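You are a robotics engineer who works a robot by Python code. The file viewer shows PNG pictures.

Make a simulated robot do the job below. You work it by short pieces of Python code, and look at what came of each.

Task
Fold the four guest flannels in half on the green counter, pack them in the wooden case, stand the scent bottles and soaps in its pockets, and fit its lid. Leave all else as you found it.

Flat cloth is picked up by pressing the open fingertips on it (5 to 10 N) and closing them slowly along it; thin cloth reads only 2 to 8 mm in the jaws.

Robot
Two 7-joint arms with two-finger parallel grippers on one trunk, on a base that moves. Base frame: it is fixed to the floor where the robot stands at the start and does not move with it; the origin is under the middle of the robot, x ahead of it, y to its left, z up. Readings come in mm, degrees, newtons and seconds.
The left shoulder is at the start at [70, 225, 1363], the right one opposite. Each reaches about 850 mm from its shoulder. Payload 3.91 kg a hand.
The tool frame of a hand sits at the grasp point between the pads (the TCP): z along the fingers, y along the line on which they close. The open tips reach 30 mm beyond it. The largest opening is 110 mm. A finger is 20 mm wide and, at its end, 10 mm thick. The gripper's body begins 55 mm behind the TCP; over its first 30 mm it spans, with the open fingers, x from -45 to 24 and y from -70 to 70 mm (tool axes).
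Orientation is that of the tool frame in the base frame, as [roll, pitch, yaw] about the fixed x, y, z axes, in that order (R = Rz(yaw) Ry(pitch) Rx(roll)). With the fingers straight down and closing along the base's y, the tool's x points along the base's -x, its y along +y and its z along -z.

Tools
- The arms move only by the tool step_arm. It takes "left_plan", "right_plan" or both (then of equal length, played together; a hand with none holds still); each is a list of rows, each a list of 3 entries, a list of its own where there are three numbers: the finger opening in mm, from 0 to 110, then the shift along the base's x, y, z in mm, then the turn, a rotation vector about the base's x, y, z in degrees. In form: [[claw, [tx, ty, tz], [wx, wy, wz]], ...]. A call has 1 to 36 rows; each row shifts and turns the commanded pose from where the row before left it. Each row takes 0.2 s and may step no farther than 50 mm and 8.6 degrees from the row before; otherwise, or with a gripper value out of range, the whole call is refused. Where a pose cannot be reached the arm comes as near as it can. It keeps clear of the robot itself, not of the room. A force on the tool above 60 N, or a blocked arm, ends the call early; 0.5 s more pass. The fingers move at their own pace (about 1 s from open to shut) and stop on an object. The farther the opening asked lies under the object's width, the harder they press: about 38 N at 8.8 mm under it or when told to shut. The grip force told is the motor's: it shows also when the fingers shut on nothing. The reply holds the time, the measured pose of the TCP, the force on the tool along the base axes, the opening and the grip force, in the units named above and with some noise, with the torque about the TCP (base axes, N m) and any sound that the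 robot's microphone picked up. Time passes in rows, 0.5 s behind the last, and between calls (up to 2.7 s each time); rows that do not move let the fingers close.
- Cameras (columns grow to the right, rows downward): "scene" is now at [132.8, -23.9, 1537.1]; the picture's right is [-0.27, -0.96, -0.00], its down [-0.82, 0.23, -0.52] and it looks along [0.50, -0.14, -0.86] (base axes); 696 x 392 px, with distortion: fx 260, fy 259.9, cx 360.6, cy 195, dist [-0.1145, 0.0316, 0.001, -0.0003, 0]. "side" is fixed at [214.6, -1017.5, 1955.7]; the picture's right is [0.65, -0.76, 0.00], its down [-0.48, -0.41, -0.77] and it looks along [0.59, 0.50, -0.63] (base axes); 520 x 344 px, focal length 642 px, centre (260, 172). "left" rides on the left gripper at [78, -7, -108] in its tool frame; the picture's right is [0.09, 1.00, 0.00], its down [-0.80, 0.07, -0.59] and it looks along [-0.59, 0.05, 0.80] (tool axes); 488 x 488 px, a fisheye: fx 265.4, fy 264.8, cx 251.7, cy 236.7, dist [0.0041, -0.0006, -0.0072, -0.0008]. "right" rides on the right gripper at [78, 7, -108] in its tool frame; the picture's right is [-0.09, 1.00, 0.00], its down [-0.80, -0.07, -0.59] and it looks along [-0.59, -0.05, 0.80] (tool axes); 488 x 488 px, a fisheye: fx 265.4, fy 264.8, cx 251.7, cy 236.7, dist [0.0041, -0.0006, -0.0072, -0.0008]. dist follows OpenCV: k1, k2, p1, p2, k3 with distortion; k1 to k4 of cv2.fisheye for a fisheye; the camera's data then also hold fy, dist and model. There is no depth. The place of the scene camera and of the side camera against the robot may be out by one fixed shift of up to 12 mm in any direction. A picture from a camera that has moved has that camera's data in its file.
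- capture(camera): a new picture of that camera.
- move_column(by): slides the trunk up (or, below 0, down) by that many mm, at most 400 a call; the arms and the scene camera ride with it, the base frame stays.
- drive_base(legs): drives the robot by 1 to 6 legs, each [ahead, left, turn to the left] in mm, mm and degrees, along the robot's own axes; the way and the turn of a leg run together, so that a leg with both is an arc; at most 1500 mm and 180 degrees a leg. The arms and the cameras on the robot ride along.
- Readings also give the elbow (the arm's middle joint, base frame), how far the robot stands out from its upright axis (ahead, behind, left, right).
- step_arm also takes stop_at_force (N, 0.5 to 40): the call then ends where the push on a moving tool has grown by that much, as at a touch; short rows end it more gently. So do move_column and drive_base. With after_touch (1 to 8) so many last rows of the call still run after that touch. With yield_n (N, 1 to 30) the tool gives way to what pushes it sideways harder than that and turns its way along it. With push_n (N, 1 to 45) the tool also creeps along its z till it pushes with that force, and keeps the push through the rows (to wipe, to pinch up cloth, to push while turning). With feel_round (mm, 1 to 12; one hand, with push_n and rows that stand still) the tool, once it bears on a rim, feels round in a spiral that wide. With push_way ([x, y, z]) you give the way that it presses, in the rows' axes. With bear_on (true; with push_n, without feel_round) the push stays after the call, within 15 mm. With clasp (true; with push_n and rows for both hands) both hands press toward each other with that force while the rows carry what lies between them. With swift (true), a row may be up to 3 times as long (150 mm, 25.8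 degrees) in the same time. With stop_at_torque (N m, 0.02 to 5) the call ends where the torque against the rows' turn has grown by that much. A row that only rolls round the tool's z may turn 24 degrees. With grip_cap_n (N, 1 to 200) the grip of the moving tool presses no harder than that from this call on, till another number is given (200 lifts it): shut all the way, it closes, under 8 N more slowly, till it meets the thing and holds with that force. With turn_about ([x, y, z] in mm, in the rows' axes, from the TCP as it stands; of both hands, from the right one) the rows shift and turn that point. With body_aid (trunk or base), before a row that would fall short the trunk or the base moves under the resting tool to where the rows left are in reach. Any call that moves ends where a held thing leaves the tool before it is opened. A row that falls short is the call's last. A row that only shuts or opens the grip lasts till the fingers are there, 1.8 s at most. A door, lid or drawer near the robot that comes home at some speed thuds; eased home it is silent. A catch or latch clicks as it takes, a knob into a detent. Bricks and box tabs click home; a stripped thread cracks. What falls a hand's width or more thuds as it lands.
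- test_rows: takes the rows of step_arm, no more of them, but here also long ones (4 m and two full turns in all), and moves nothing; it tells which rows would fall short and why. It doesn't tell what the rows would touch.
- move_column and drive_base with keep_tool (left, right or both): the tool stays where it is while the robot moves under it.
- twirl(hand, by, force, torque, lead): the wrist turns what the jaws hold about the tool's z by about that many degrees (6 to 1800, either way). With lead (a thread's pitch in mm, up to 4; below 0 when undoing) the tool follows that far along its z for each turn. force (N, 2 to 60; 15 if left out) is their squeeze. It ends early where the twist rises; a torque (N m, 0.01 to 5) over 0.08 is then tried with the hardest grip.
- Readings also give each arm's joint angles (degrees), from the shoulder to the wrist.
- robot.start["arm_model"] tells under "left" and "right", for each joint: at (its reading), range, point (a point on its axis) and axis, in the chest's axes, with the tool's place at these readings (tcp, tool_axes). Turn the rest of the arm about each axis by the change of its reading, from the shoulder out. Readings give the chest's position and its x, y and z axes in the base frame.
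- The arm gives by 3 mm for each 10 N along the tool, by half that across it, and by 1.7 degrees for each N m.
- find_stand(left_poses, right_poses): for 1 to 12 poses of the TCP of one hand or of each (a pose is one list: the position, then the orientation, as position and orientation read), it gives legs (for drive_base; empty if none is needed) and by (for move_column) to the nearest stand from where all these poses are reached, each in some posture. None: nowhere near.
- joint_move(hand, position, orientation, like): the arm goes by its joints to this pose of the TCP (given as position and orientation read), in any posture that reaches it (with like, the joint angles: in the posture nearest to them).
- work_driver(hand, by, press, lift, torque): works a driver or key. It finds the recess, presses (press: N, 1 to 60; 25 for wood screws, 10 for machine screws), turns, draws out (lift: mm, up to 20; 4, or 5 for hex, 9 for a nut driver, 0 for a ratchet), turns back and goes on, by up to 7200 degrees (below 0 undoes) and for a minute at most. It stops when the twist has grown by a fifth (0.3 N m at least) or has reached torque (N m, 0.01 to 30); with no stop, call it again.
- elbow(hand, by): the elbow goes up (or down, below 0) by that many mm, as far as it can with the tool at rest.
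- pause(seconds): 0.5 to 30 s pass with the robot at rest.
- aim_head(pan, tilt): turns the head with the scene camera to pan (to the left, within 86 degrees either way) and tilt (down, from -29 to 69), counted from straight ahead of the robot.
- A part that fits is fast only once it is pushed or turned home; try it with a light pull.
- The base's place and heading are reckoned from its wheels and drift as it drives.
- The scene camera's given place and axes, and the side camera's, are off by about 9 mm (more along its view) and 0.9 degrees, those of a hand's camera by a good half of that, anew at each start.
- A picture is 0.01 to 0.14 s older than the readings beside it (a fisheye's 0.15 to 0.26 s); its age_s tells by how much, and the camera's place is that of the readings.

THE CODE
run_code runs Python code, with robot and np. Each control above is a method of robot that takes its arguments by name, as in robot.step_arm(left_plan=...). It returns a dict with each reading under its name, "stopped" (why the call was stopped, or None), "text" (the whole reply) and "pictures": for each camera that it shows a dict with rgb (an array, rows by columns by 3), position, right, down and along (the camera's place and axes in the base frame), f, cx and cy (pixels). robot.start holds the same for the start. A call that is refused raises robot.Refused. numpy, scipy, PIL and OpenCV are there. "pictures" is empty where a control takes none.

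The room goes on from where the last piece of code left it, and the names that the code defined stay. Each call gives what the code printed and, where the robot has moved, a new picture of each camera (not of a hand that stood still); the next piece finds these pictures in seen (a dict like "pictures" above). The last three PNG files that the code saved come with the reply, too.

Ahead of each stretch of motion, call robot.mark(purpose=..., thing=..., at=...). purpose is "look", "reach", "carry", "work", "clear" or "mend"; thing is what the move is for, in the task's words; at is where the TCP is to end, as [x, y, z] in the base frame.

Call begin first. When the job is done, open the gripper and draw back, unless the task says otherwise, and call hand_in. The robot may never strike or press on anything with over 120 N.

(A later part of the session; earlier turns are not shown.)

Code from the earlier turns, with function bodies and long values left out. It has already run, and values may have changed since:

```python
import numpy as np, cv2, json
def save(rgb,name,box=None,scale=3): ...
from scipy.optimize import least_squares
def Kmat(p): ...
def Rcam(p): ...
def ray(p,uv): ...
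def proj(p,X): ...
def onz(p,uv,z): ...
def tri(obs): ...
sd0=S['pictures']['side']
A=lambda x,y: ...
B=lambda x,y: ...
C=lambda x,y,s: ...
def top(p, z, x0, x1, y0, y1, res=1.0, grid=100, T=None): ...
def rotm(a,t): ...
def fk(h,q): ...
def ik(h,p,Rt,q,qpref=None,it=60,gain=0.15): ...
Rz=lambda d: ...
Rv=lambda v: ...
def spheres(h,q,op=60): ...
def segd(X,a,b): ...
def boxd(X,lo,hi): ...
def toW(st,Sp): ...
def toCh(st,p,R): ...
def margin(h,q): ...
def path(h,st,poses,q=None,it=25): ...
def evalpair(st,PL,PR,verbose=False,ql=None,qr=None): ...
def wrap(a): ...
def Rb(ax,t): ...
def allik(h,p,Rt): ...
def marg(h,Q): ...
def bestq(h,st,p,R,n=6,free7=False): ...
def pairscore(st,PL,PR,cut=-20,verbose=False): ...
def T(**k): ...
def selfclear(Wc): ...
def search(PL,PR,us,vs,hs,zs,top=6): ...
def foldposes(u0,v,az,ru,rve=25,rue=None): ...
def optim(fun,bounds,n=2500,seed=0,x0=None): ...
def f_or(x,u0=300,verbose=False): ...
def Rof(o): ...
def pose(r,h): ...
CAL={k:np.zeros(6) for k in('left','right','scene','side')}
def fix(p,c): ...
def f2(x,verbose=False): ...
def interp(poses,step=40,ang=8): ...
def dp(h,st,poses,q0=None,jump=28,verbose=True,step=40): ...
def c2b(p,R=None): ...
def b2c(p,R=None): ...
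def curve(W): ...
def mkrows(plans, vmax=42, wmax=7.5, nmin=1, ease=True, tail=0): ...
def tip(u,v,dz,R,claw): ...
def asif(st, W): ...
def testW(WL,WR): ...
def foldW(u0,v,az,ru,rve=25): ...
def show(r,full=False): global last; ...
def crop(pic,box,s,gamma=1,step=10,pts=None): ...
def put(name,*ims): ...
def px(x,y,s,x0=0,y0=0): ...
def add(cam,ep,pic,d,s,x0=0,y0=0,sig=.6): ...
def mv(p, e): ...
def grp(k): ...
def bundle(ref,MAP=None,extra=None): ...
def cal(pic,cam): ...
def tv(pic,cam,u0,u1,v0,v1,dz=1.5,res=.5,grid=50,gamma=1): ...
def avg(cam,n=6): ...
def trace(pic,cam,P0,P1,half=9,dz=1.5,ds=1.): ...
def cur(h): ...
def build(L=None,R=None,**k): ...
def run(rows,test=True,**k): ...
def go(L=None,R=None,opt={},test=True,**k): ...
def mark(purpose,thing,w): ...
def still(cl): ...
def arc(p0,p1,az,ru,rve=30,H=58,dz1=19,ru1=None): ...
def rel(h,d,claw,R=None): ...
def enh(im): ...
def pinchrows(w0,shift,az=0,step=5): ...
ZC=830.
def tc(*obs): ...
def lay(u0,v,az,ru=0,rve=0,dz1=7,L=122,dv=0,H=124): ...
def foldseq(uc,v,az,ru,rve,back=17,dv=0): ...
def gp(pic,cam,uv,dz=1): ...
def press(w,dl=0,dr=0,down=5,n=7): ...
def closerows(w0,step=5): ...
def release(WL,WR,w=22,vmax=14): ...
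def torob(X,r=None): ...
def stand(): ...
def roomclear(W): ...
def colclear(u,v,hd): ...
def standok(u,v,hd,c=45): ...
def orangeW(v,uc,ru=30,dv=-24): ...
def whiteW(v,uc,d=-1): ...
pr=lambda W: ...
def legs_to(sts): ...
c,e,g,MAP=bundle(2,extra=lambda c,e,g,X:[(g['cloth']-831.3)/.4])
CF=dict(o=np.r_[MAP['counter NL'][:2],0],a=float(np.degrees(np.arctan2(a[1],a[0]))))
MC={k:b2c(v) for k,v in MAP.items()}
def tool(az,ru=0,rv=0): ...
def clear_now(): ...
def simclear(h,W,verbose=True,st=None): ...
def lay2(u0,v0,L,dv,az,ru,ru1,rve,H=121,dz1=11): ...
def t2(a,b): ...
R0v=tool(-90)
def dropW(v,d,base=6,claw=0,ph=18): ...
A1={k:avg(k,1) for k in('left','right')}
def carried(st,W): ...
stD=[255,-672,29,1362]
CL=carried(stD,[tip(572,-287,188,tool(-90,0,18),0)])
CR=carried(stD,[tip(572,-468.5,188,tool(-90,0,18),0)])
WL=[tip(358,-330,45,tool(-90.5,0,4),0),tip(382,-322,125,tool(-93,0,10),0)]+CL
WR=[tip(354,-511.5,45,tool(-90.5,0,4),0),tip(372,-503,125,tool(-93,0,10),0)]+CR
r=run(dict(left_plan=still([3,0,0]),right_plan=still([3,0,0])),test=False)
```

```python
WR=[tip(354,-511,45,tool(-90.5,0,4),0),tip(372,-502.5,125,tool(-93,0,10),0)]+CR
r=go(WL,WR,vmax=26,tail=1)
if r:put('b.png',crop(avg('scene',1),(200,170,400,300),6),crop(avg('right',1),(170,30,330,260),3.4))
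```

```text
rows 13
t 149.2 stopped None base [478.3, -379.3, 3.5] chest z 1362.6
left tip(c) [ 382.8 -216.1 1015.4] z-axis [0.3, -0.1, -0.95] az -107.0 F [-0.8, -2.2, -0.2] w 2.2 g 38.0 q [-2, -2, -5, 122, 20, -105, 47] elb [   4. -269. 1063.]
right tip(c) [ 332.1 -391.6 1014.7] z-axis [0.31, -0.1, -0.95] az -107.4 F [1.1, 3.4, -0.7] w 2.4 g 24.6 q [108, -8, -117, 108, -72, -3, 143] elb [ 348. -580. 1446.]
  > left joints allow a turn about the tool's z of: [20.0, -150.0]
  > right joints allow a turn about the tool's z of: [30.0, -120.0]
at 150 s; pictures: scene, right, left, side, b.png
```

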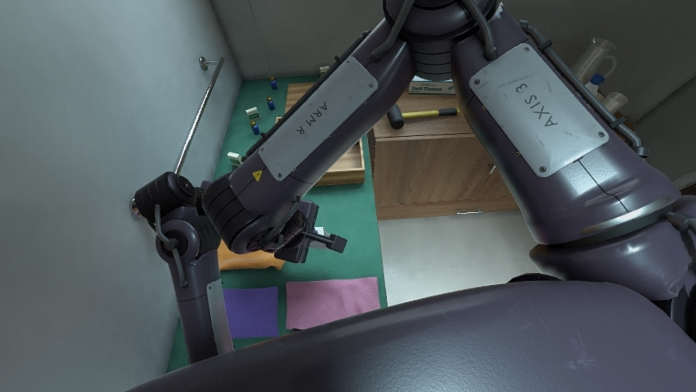

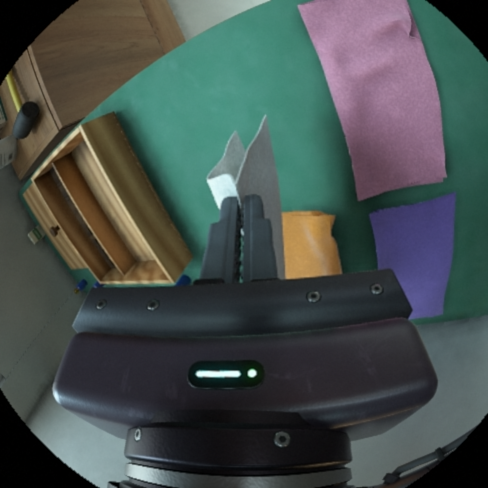

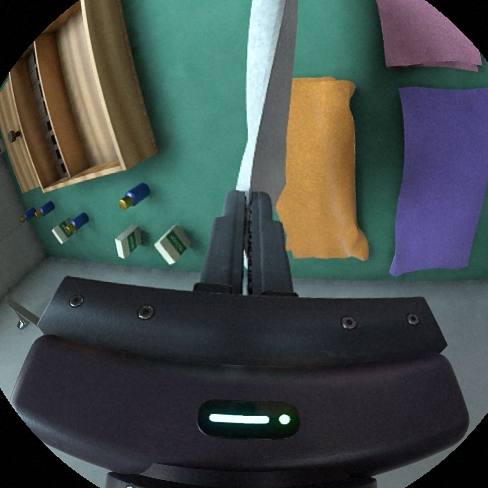

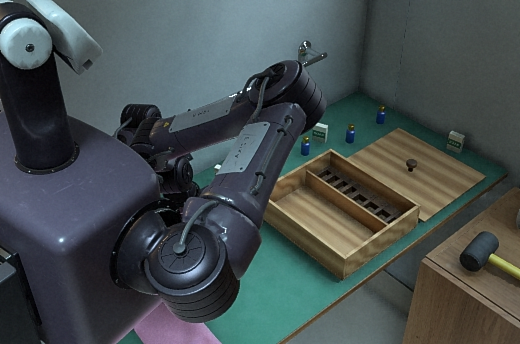

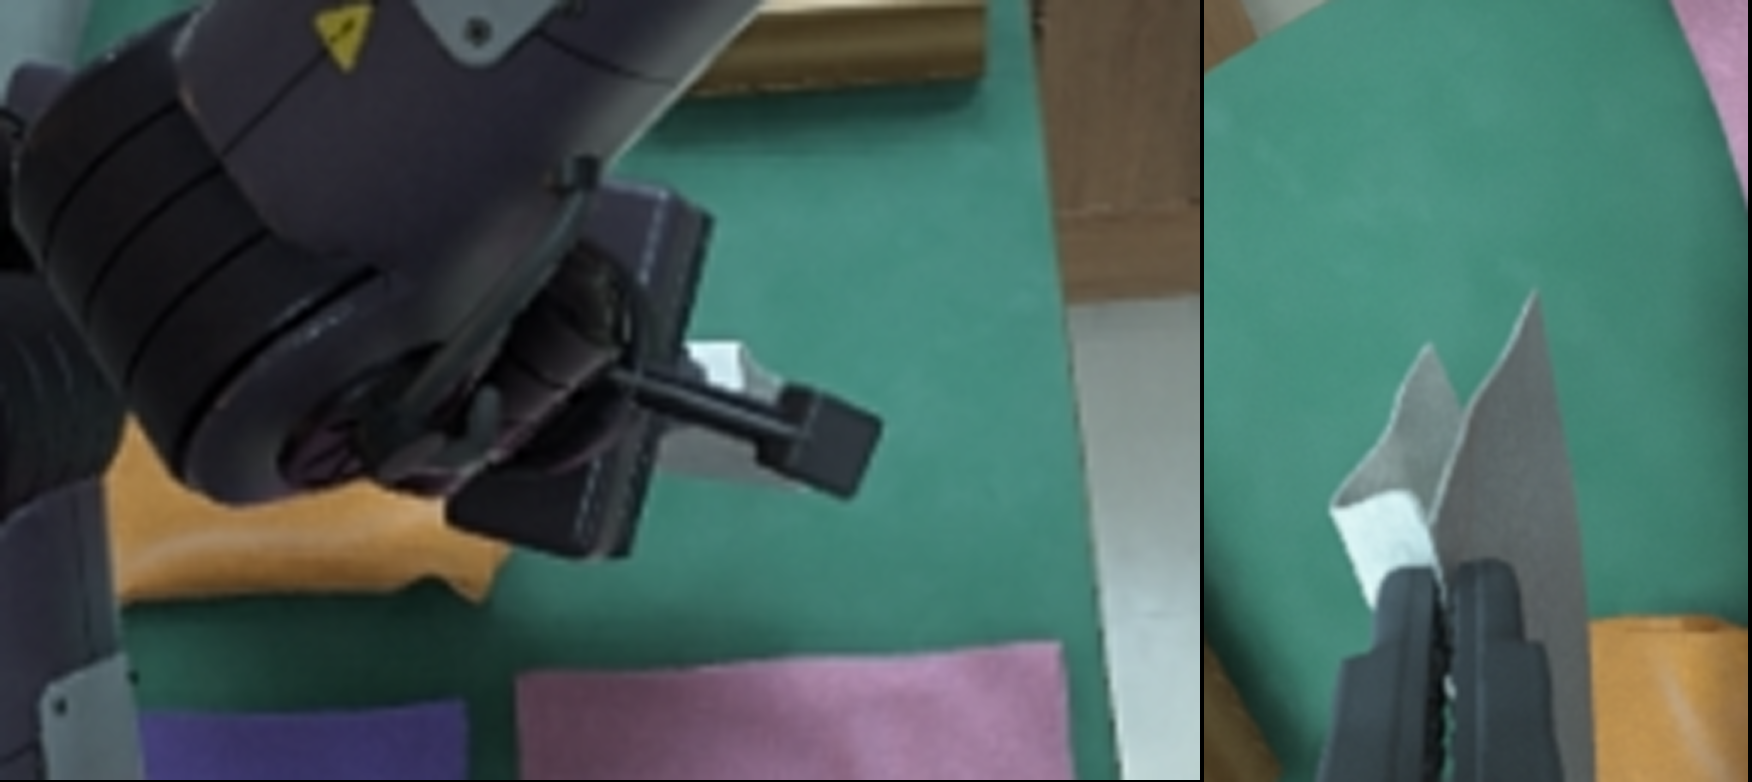

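```python
def pathclear(sts):
    s=stand();P=[np.array(s[:3])]+[np.array(a,float) for a in sts];m=1e9
    for a,b in zip(P[:-1],P[1:]):
        for f in np.linspace(0,1,15):m=min(m,colclear(*(a+(b-a)*f)))
    return round(m)
way=[[-5,-655,25],stD[:3]];print(pathclear(way),legs_to(way))
if pathclear(way)>40:
    r=robot.drive_base(legs=legs_to(way));show(r);print(stand())
```

```text
54 [[-23.9, -162.9, 13.04], [224.0, -133.2, 4.0]]
t 154.7 stopped None base [736.9, -596.1, 20.7] chest z 1362.6
left tip(c) [ 568.8 -282.8 1014.9] z-axis [0.31, -0.0, -0.95] az -89.9 F [0.6, -2.0, -0.9] w 2.2 g 38.1 q [-2, -2, -5, 122, 20, -105, 47] elb [ 223. -446. 1063.]
right tip(c) [ 572.5 -465.2 1014.6] z-axis [0.32, -0.0, -0.95] az -90.4 F [0.4, 2.6, -1.3] w 2.4 g 24.7 q [108, -8, -116, 108, -72, -3, 143] elb [ 643. -641. 1446.]
[np.float64(253.8285319019989), np.float64(-669.704760023659), 29.157067425280253, 1362.6]
at 155 s; pictures: scene, right, left, side
```

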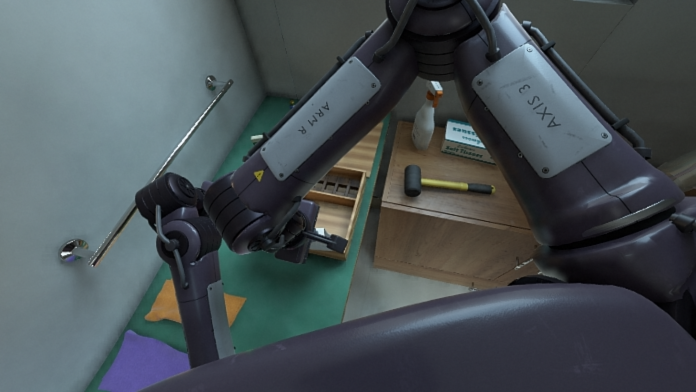

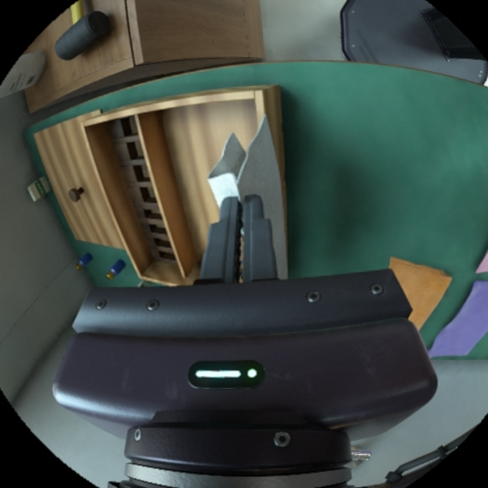

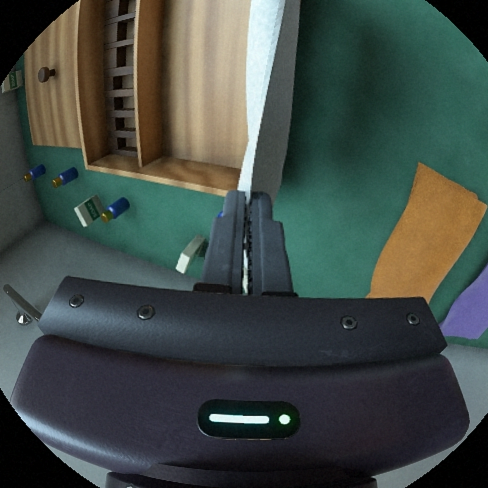

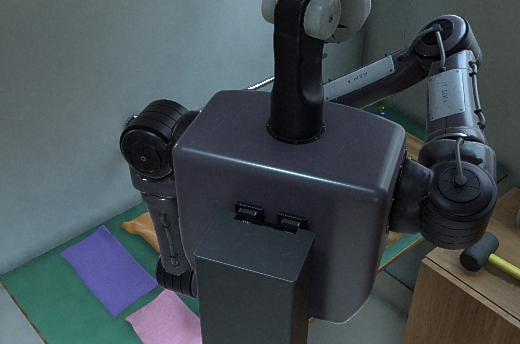

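```python
CASE=dict(u0=589.7,u1=857.8,v0=-226.5,v1=-530.2,t=7.5,h=73.5,div=761,hd=53)
def caselines():
    c=CASE;L=[]
    def rect(u0,u1,v0,v1,z):
        P=[(u0,v0,z),(u1,v0,z),(u1,v1,z),(u0,v1,z),(u0,v0,z)];L.extend(zip(P[:-1],P[1:]))
    rect(c['u0'],c['u1'],c['v0'],c['v1'],c['h']);t=c['t'];rect(c['u0']+t,c['u1']-t,c['v0']-t,c['v1']+t,c['h'])
    L.append(((c['div'],c['v0']-t,c['hd']),(c['div'],c['v1']+t,c['hd'])))
    L.append(((0,-558.2,-1),(1230,-558.2,-1)));L.append(((0,0,-1),(1230,0,-1)));L.append(((0,0,-1),(0,-558,-1)))
    return L
def overlay(pic,cam,box,s,lines=None,gamma=.8,col=(255,0,0)):
    im=crop(pic,box,s,gamma).copy();p=cal(pic,cam)
    for a,b in (lines or caselines()):
        n=max(2,int(np.linalg.norm(np.subtract(a,b))/4));P=np.linspace(a,b,n)+[0,0,ZC];uv=proj(p,c2b(P))
        for q in uv:
            if np.abs(q).max()<2000:cv2.circle(im,(int((q[0]-box[0]+.5)*s),int((q[1]-box[1]+.5)*s)),1,col,-1)
    return im
V27={k:avg(k,3) for k in('left','right','scene')}
put('a.png',overlay(V27['left'],'left',(0,0,300,290),4.5))
put('b.png',overlay(V27['right'],'right',(10,50,320,300),4.5))
```

```text
at 157 s; pictures: a.png, b.png
```

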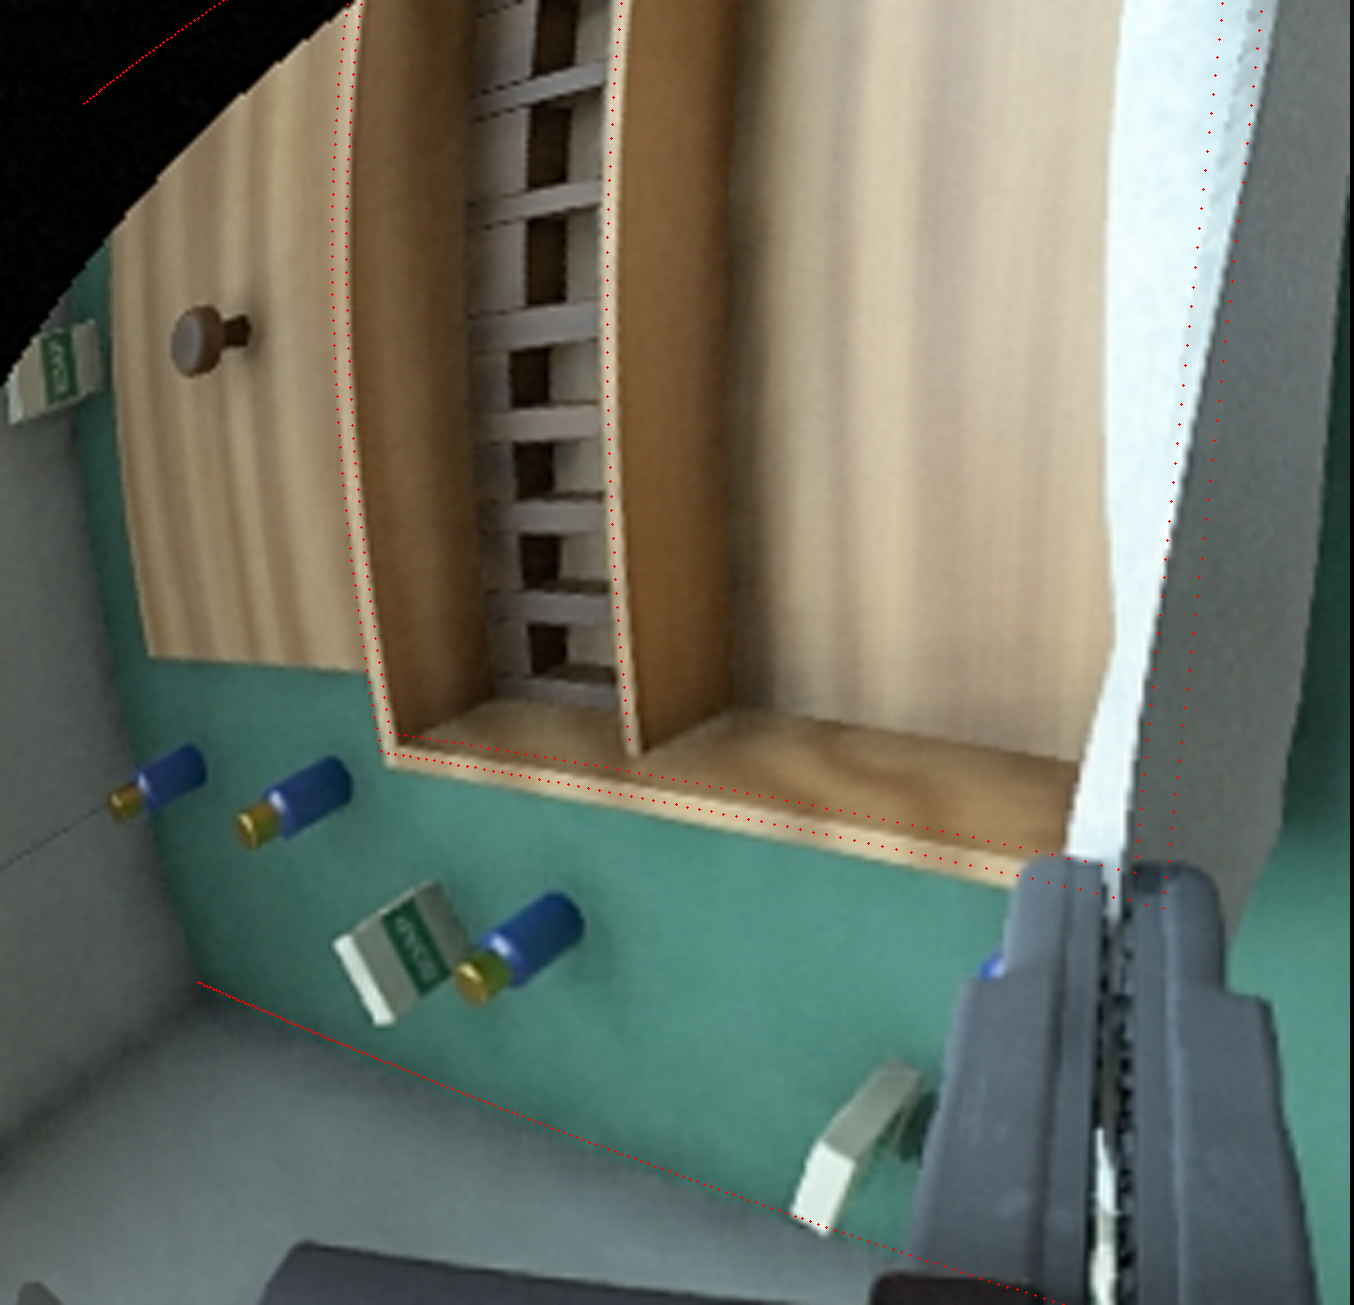

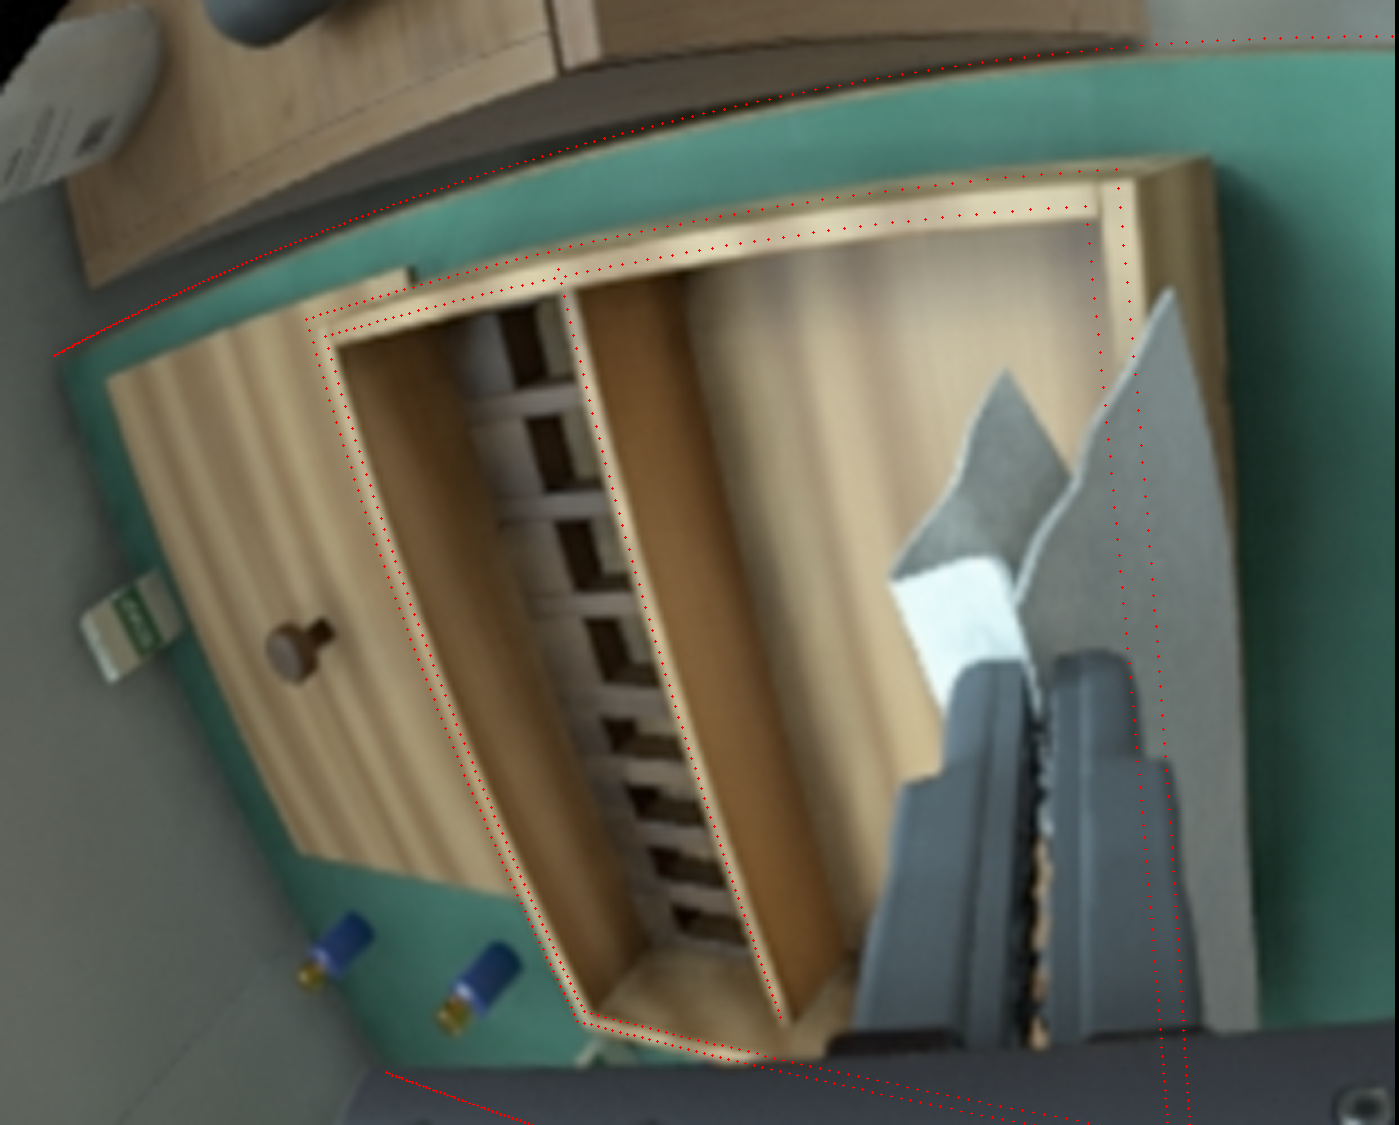

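```python
add('left',3,V27['left'],{'case FL top':(386,766),'lid FL':(150,656),'b3 top':(250,829),'b4top':(120,804),'b2 top':(472,983),'s3 top':(362,981),'s2 top':(822,1188),'knob':(190,341),'s4 top':(13,400),'case FLin top':(398,746)},4.5)
add('right',3,V27['right'],{'case NR top':(1134,180),'case NRin top':(1098,217),'case FR top':(316,327),'case FRin top':(338,346),'case FL top':(586,1027),'lid FR':(106,379),'lid FL':(300,853),'lid NR':(408,268),'knob':(286,654),'b3 top':(452,1020),'b4top':(308,976),'s4 top':(97,651)},4.5,10,50)
add('side',0,sd0,{'lid NR':(1292,602),'case FLin top':(636,118),'case FRin top':(1228,494),'case NRin top':(738,845)},7,240,135)
def rebundle(ep):
    global CF,MAP,MC,EP
    c,EP,g,MAP=bundle(ep,extra=lambda c,e,g,X:[(g['cloth']-831.3)/.4]);CAL.update(c)
    ks=[k for k in MC if k in MAP and k.split()[0] in('case','counter','white','orange')]
    A_=np.array([MC[k][:2] for k in ks]);B_=np.array([MAP[k][:2] for k in ks])
    s=least_squares(lambda x:(A_@Rz(x[2])[:2,:2].T+x[:2]-B_).ravel(),[*CF['o'][:2],CF['a']])
    CF=dict(o=np.r_[s.x[:2],0],a=float(s.x[2]));MC={k:b2c(v) for k,v in MAP.items()};print(CF)
rebundle(3)
for k,v in MC.items():
    if k.split()[0] not in('pink','purple','white','orange'):print(k,v-[0,0,ZC])
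print(cur('left')[0],cur('right')[0],stand())
```

```text
rms 0.59
{'left': [3.49, -2.29, 8.88, -0.03, -0.17, 0.06], 'right': [4.07, -3.11, -8.72, -0.33, 0.6, 0.25], 'scene': [0.88, -2.57, -14.79, 0.43, -0.13, 0.42], 'side': [-9.46, -10.67, 6.72, -0.11, 0.05, -0.07]} {3: [0.0, 0.0, 0.0], 0: [-6.55, 5.91, 0.33], 1: [-4.6, 2.01, 0.14], 2: [-2.85, 3.3, 0.11]} {'cloth': np.float64(830.779309760971), 'counter': np.float64(828.5242947647722), 'rim': np.float64(903.3592917136187), 'lid': np.float64(839.3816867617204)}
{'o': array([580.8, 106.1,   0. ]), 'a': -8.314145056369515}
b1 top [ 641.6 -170.9   56.8]
b2 top [ 859.7 -129.5   56.1]
b3 top [1000.5 -172.6   54.1]
b4top [1145.6 -166.6   52.8]
case FL top [ 859.  -225.8   73.4]
case FLin top [ 850.2 -233.9   73.3]
case FR top [ 857.3 -530.    73.3]
case FRin top [ 848.8 -521.9   73.3]
case NL top [ 589.2 -226.2   73.4]
case NR top [ 589.2 -530.8   73.4]
case NRin top [ 597.5 -523.4   73.3]
counter FL [1231.8   -0.8   -1.5]
counter FR [1229.9 -558.3   -1.5]
counter NL [-0.1  0.1 -1.6]
counter NR [  -0.9 -558.5   -1.5]
knob [1015.4 -384.9   37.9]
lid FL [1154.4 -230.7    9.4]
lid FR [1153.  -536.2    9.4]
lid NR [ 881.6 -536.2    9.3]
rail near [383.6 -63.5 246.9]
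s1 top [598.2 -80.8  58.8]
s2 top [706.4 -84.6  53.8]
s3 top [ 935.9 -112.    56.5]
s4 top [1204.9 -395.2   52.1]
[ 562.6 -286.  1043.4] [ 565.6 -468.5 1043. ] [np.float64(256.0332678795165), np.float64(-672.2783010799939), 29.014145056369514, 1362.6]
at 157 s; pictures: none, as the robot has not moved
```

```python
def inW(v,u0,ph0=18):return [tip(u0-62,v,186,tool(-90,0,ph0),0),tip(u0-6,v,168,tool(-90,0,ph0-3),0),tip(u0,v,128,tool(-90,0,10),0)]
def layW(v,u0,d,base,Lh=99,pe=6):
    return [tip(u0+d*s,v,dz,tool(-90,0,p),0) for s,dz,p in((2,base+Lh+4,9),(.45*Lh,base+.6*Lh,8 if d<0 else 4),(.88*Lh,base+.19*Lh,pe),(1.03*Lh,base+10,pe))]
WL=inW(-287,742);WR=inW(-469,742)
print(T(**build(WL+layW(-287,742,-1,6),WR+layW(-469,742,-1,6),vmax=30)))
r=go(WL,WR,vmax=24,tail=2)
A1={k:avg(k,1) for k in('left','right','scene')}
```

```text
every row is in reach
rows 12
t 159.4 stopped None base [737.0, -596.1, 20.7] chest z 1363.3
left tip(c) [ 741.4 -288.5  958.6] z-axis [0.17, -0.0, -0.98] az -90.2 F [1.3, -0.7, -0.3] w 2.2 g 38.2 q [28, -8, -12, 75, 20, -95, 56] elb [ 367. -404. 1110.]
right tip(c) [ 741.5 -469.9  958.2] z-axis [0.18, 0.0, -0.98] az -90.1 F [0.1, 1.2, -0.9] w 2.4 g 24.8 q [102, 7, -129, 86, -56, 4, 109] elb [ 696. -709. 1412.]
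  > left joints allow a turn about the tool's z of: [90.0, -120.0]
  > right joints allow a turn about the tool's z of: [80.0, -290.0]
at 160 s; pictures: scene, right, left, side
```

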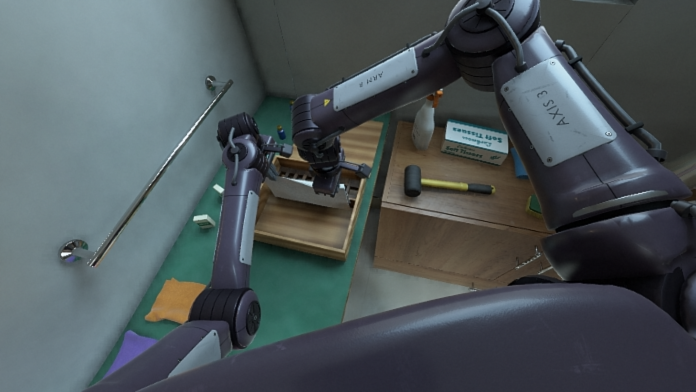

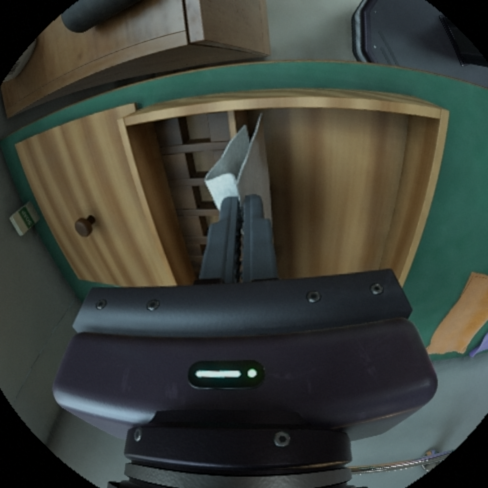

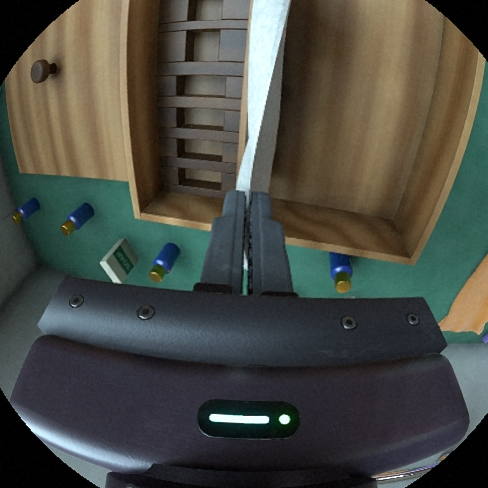

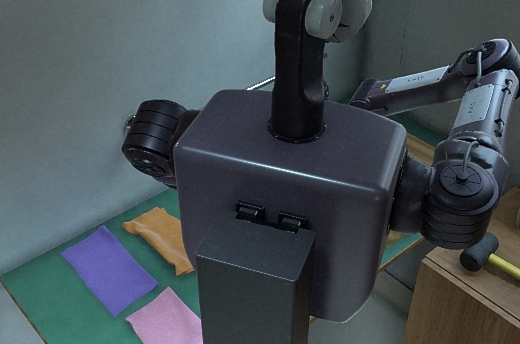

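```python
V28={k:avg(k,3) for k in('left','right','scene')}
put('a.png',overlay(V28['right'],'right',(150,80,330,230),6,gamma=.6),crop(V28['scene'],(240,140,380,270),6.5,.7))
put('b.png',overlay(V28['left'],'left',(0,0,488,300),3,gamma=.7))
```

```text
at 161 s; pictures: a.png, b.png
```

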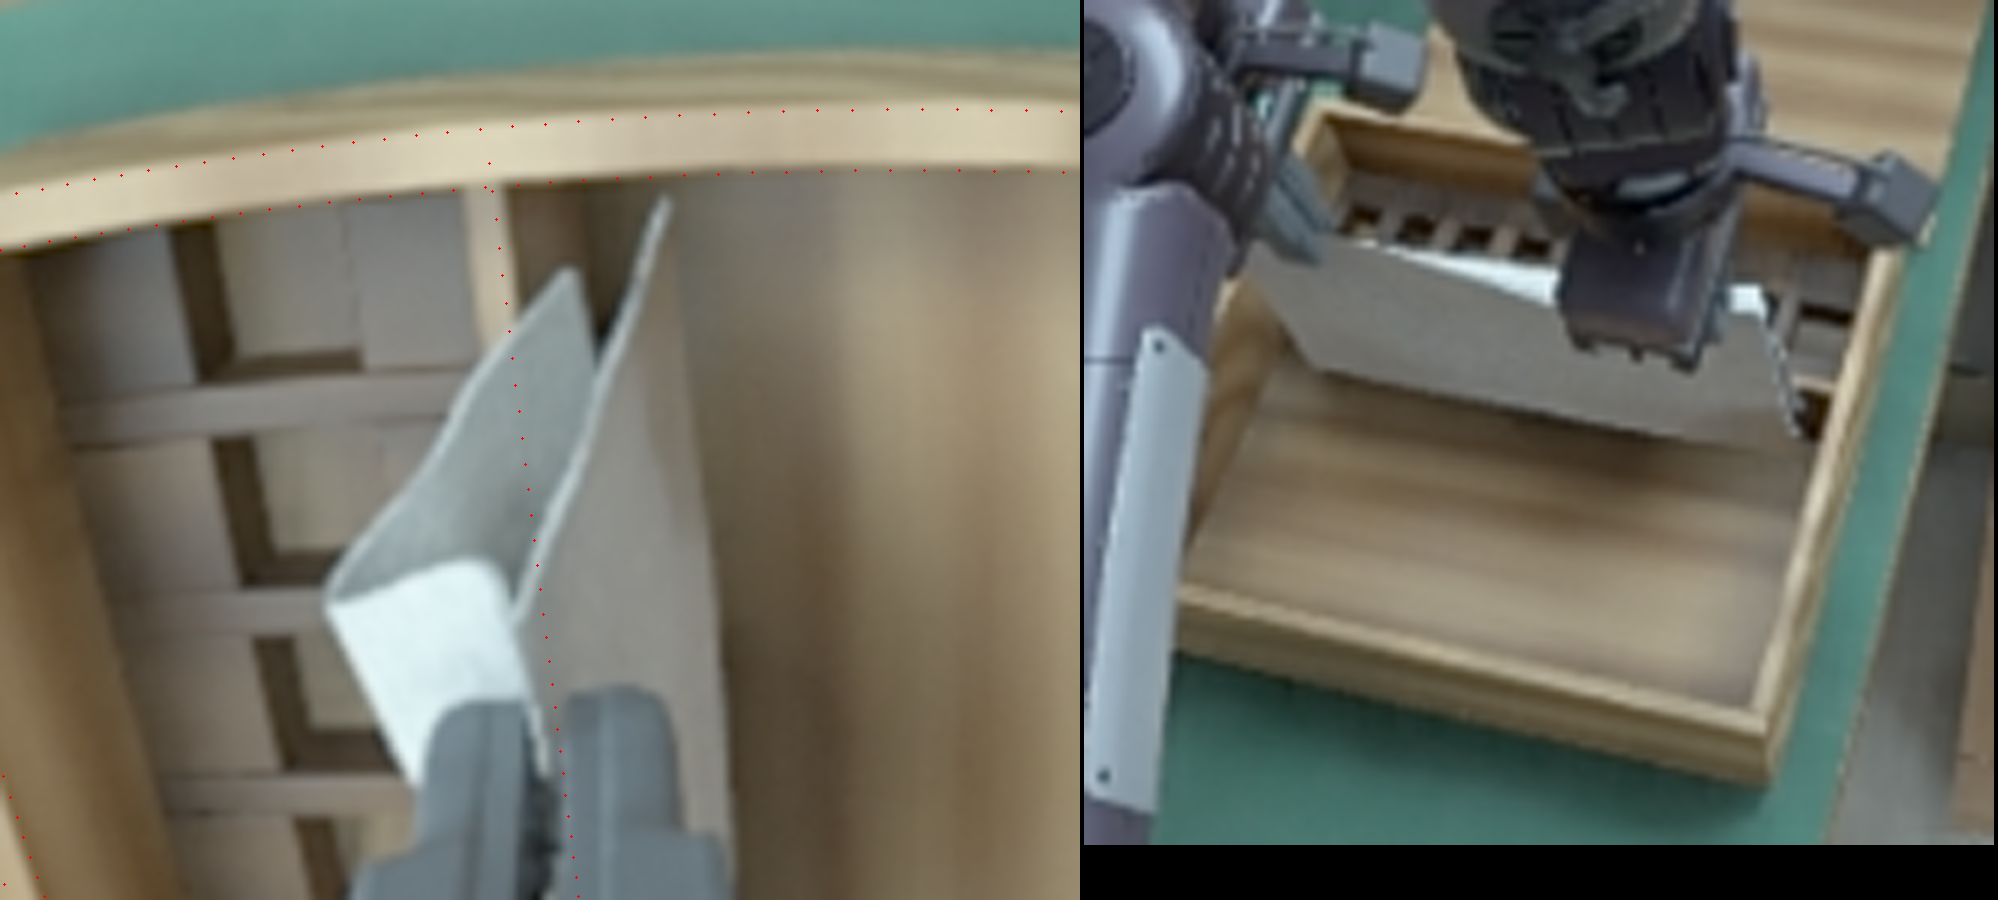

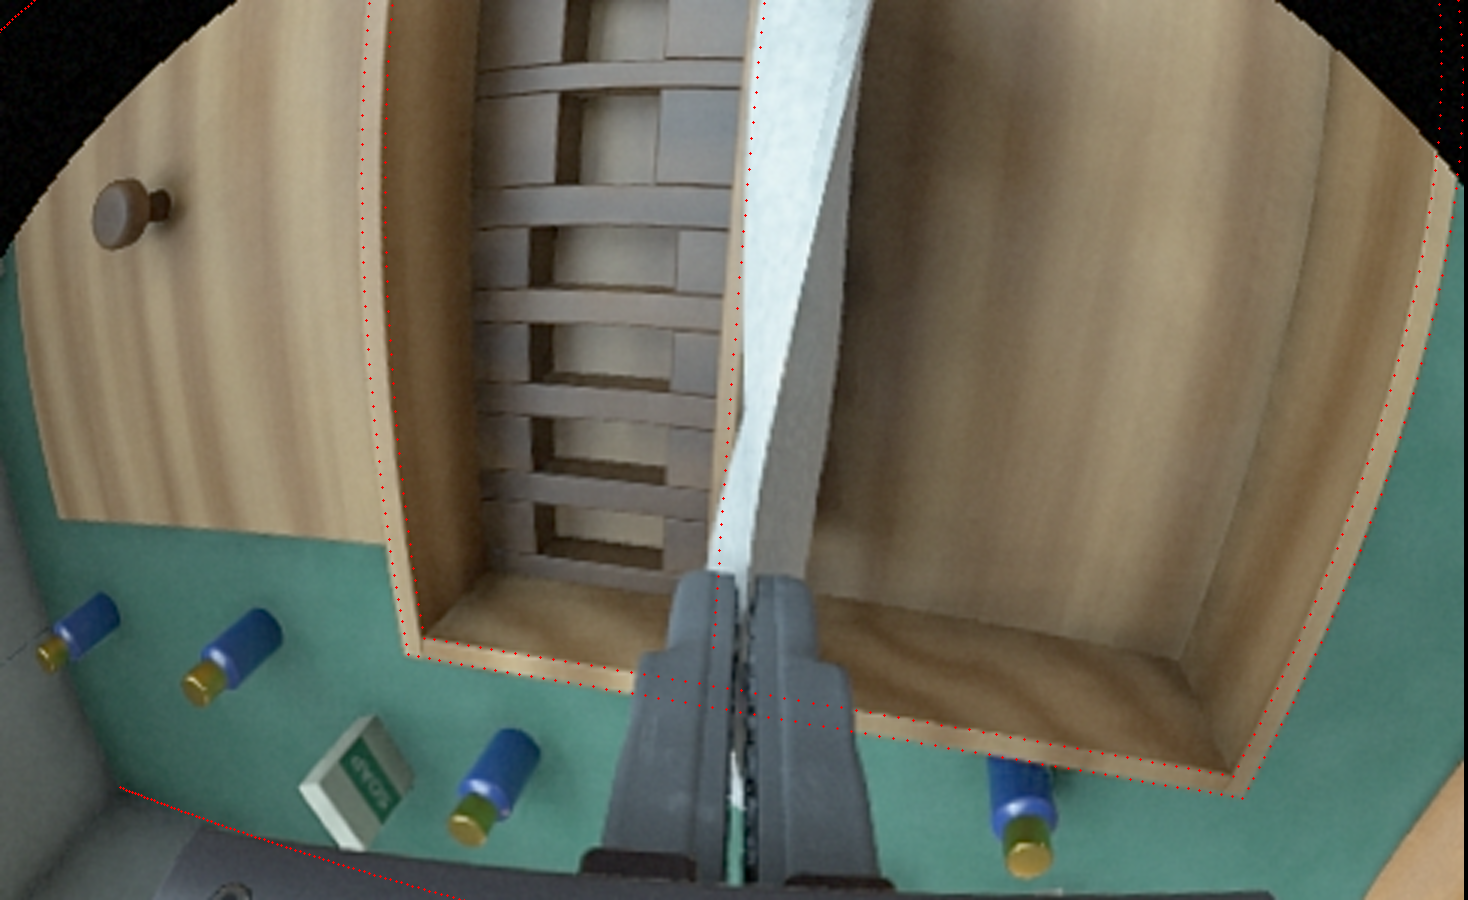

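```python
WL=layW(-287,742,-1,6,101);WR=layW(-469,742,-1,6,101)
r=go(WL,WR,vmax=19,tail=1)
```

```text
rows 11
t 163.8 stopped None base [737.0, -596.1, 20.7] chest z 1363.3
left tip(c) [ 638.1 -286.5  845.3] z-axis [0.11, -0.0, -0.99] az -89.9 F [0.1, -1.1, 0.4] w 2.2 g 38.0 q [10, -5, -8, 82, 19, -86, 51] elb [ 284. -432. 1072.]
right tip(c) [ 637.1 -468.4  846. ] z-axis [0.1, -0.0, -1.0] az -90.1 F [1.3, 1.8, -0.4] w 2.4 g 24.5 q [82, 2, -125, 82, -56, -9, 110] elb [ 684. -686. 1311.]
  > left joints allow a turn about the tool's z of: [360.0, -60.0]
  > right joints allow a turn about the tool's z of: [90.0, -300.0]
at 164 s; pictures: scene, right, left, side
```

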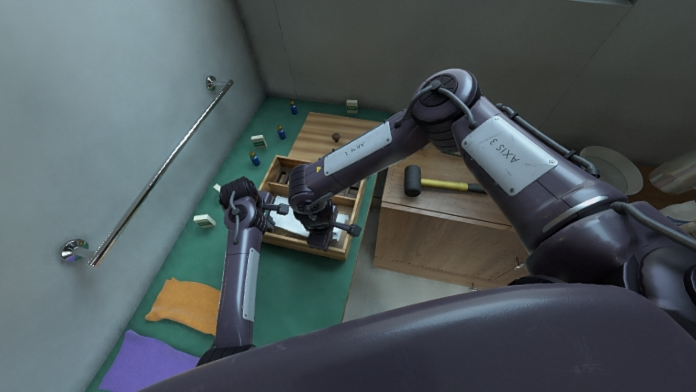

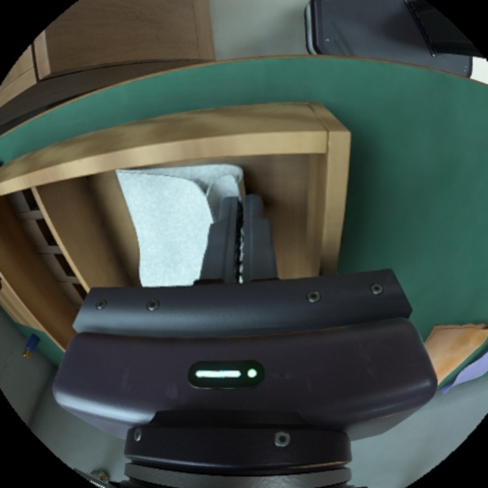

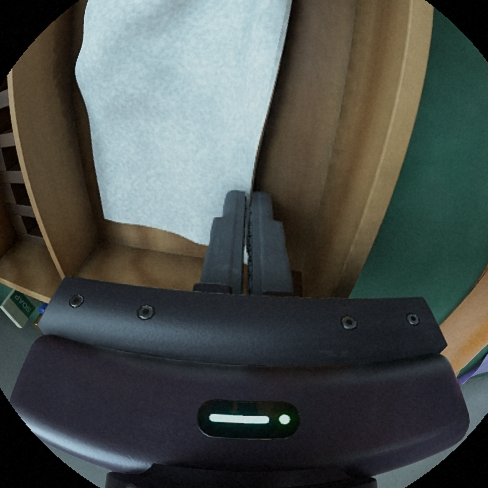

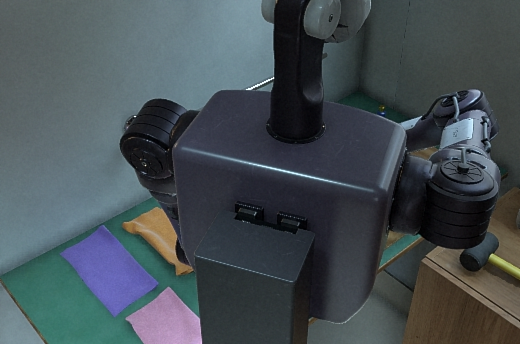

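```python
def relW(v,ue,d,base,n=10):return [tip(ue+d*2,v,base+11,tool(-90,0,2),17),tip(ue+d*n,v,base+16,R0v,17),tip(ue+d*n,v,base+45,R0v,17),tip(ue+d*(n-3),v,98,tool(-90,0,4),26)]
WL=relW(-287,638,-1,6);WR=relW(-469,638,-1,6)
mark('clear','white flannel',WL[-1])
r=release(WL,WR,w=17,vmax=17)
V29={k:avg(k,2) for k in('left','right','scene')}
put('a.png',tv(V29['left'],'left',580,790,-440,-210,dz=9,res=.35,grid=20),tv(V29['right'],'right',580,790,-540,-340,dz=9,res=.35,grid=20))
```

```text
t 167.2 stopped None base [737.0, -596.1, 20.7] chest z 1363.3
left tip(c) [ 630.9 -287.3  928.6] z-axis [0.06, 0.0, -1.0] az -89.9 F [0.6, 2.0, -0.3] w 27.1 g 0.0 q [13, 1, -15, 93, 22, -102, 54] elb [ 283. -401. 1075.]
right tip(c) [ 631.8 -469.   928.3] z-axis [0.07, 0.0, -1.0] az -89.9 F [0.0, -0.7, -1.6] w 26.4 g 0.1 q [91, 8, -118, 93, -64, -5, 114] elb [ 700. -707. 1357.]
  > left joints allow a turn about the tool's z of: [40.0, -160.0]
  > right joints allow a turn about the tool's z of: [70.0, -300.0]
at 167 s; pictures: scene, right, left, side, a.png
```

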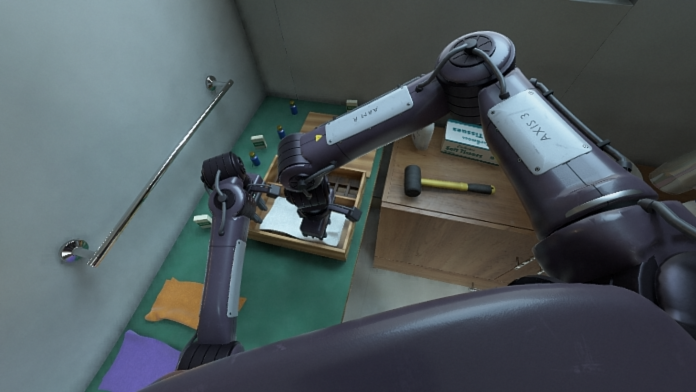

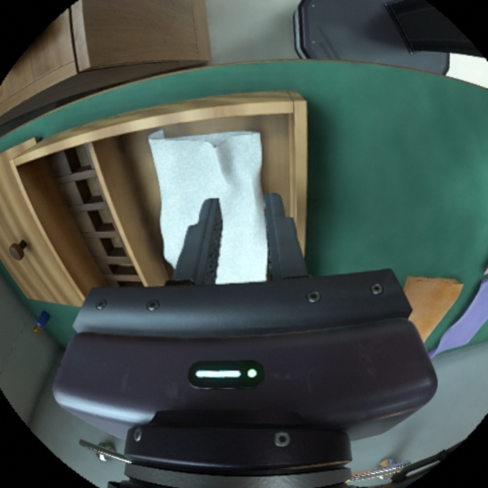

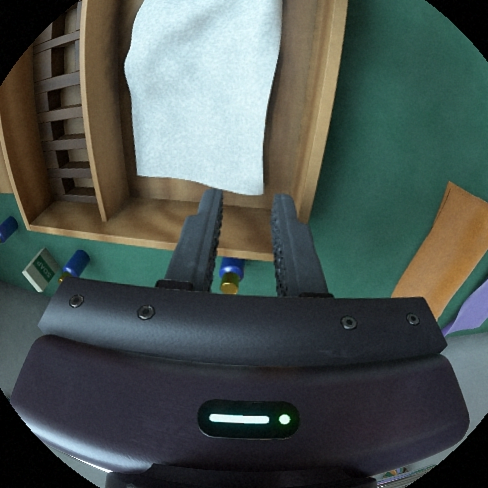

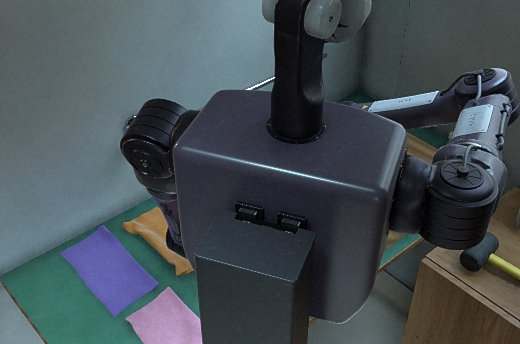

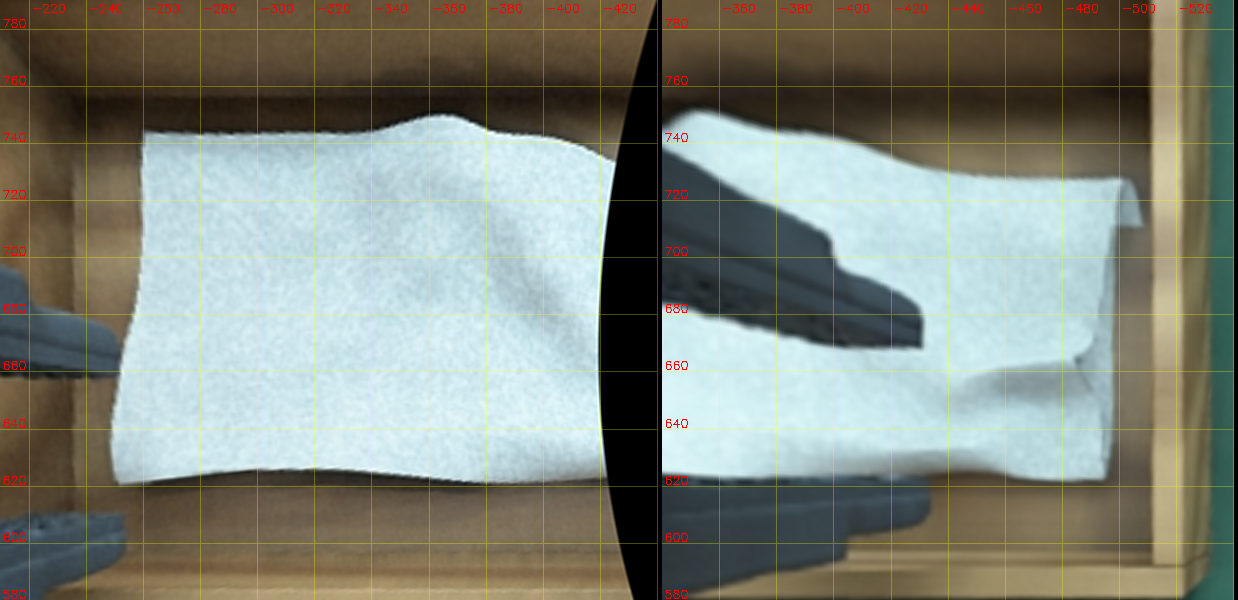

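```python
stP=[-70,-700,29]
robot.mark(purpose='reach',thing='pink flannel',at=c2b([264,-416,ZC+31]).round().tolist())
print(pathclear([stP]))
r=robot.drive_base(legs=legs_to([stP]));show(r);print(stand())
V30={k:avg(k,2) for k in('left','right','scene')}
put('a.png',tv(V30['left'],'left',-20,450,-440,10,dz=2,res=.55,grid=20),tv(V30['right'],'right',-20,450,-580,-240,dz=2,res=.55,grid=20))
```

```text
69
t 169.9 stopped None base [419.2, -573.9, 21.1] chest z 1363.3
left tip(c) [ 309.3 -312.2  929.2] z-axis [0.07, 0.0, -1.0] az -89.8 F [1.2, 1.6, 0.2] w 27.1 g 0.0 q [12, 1, -15, 94, 22, -102, 54] elb [ -39. -426. 1075.]
right tip(c) [ 310.7 -493.9  928.5] z-axis [0.07, 0.0, -1.0] az -89.8 F [-0.2, -0.3, 0.3] w 26.4 g 0.1 q [91, 8, -118, 93, -64, -5, 114] elb [ 380. -733. 1357.]
[np.float64(-61.53787427212367), np.float64(-696.2511956174243), 29.414145056369517, 1363.3]
at 170 s; pictures: scene, right, left, side, a.png
```

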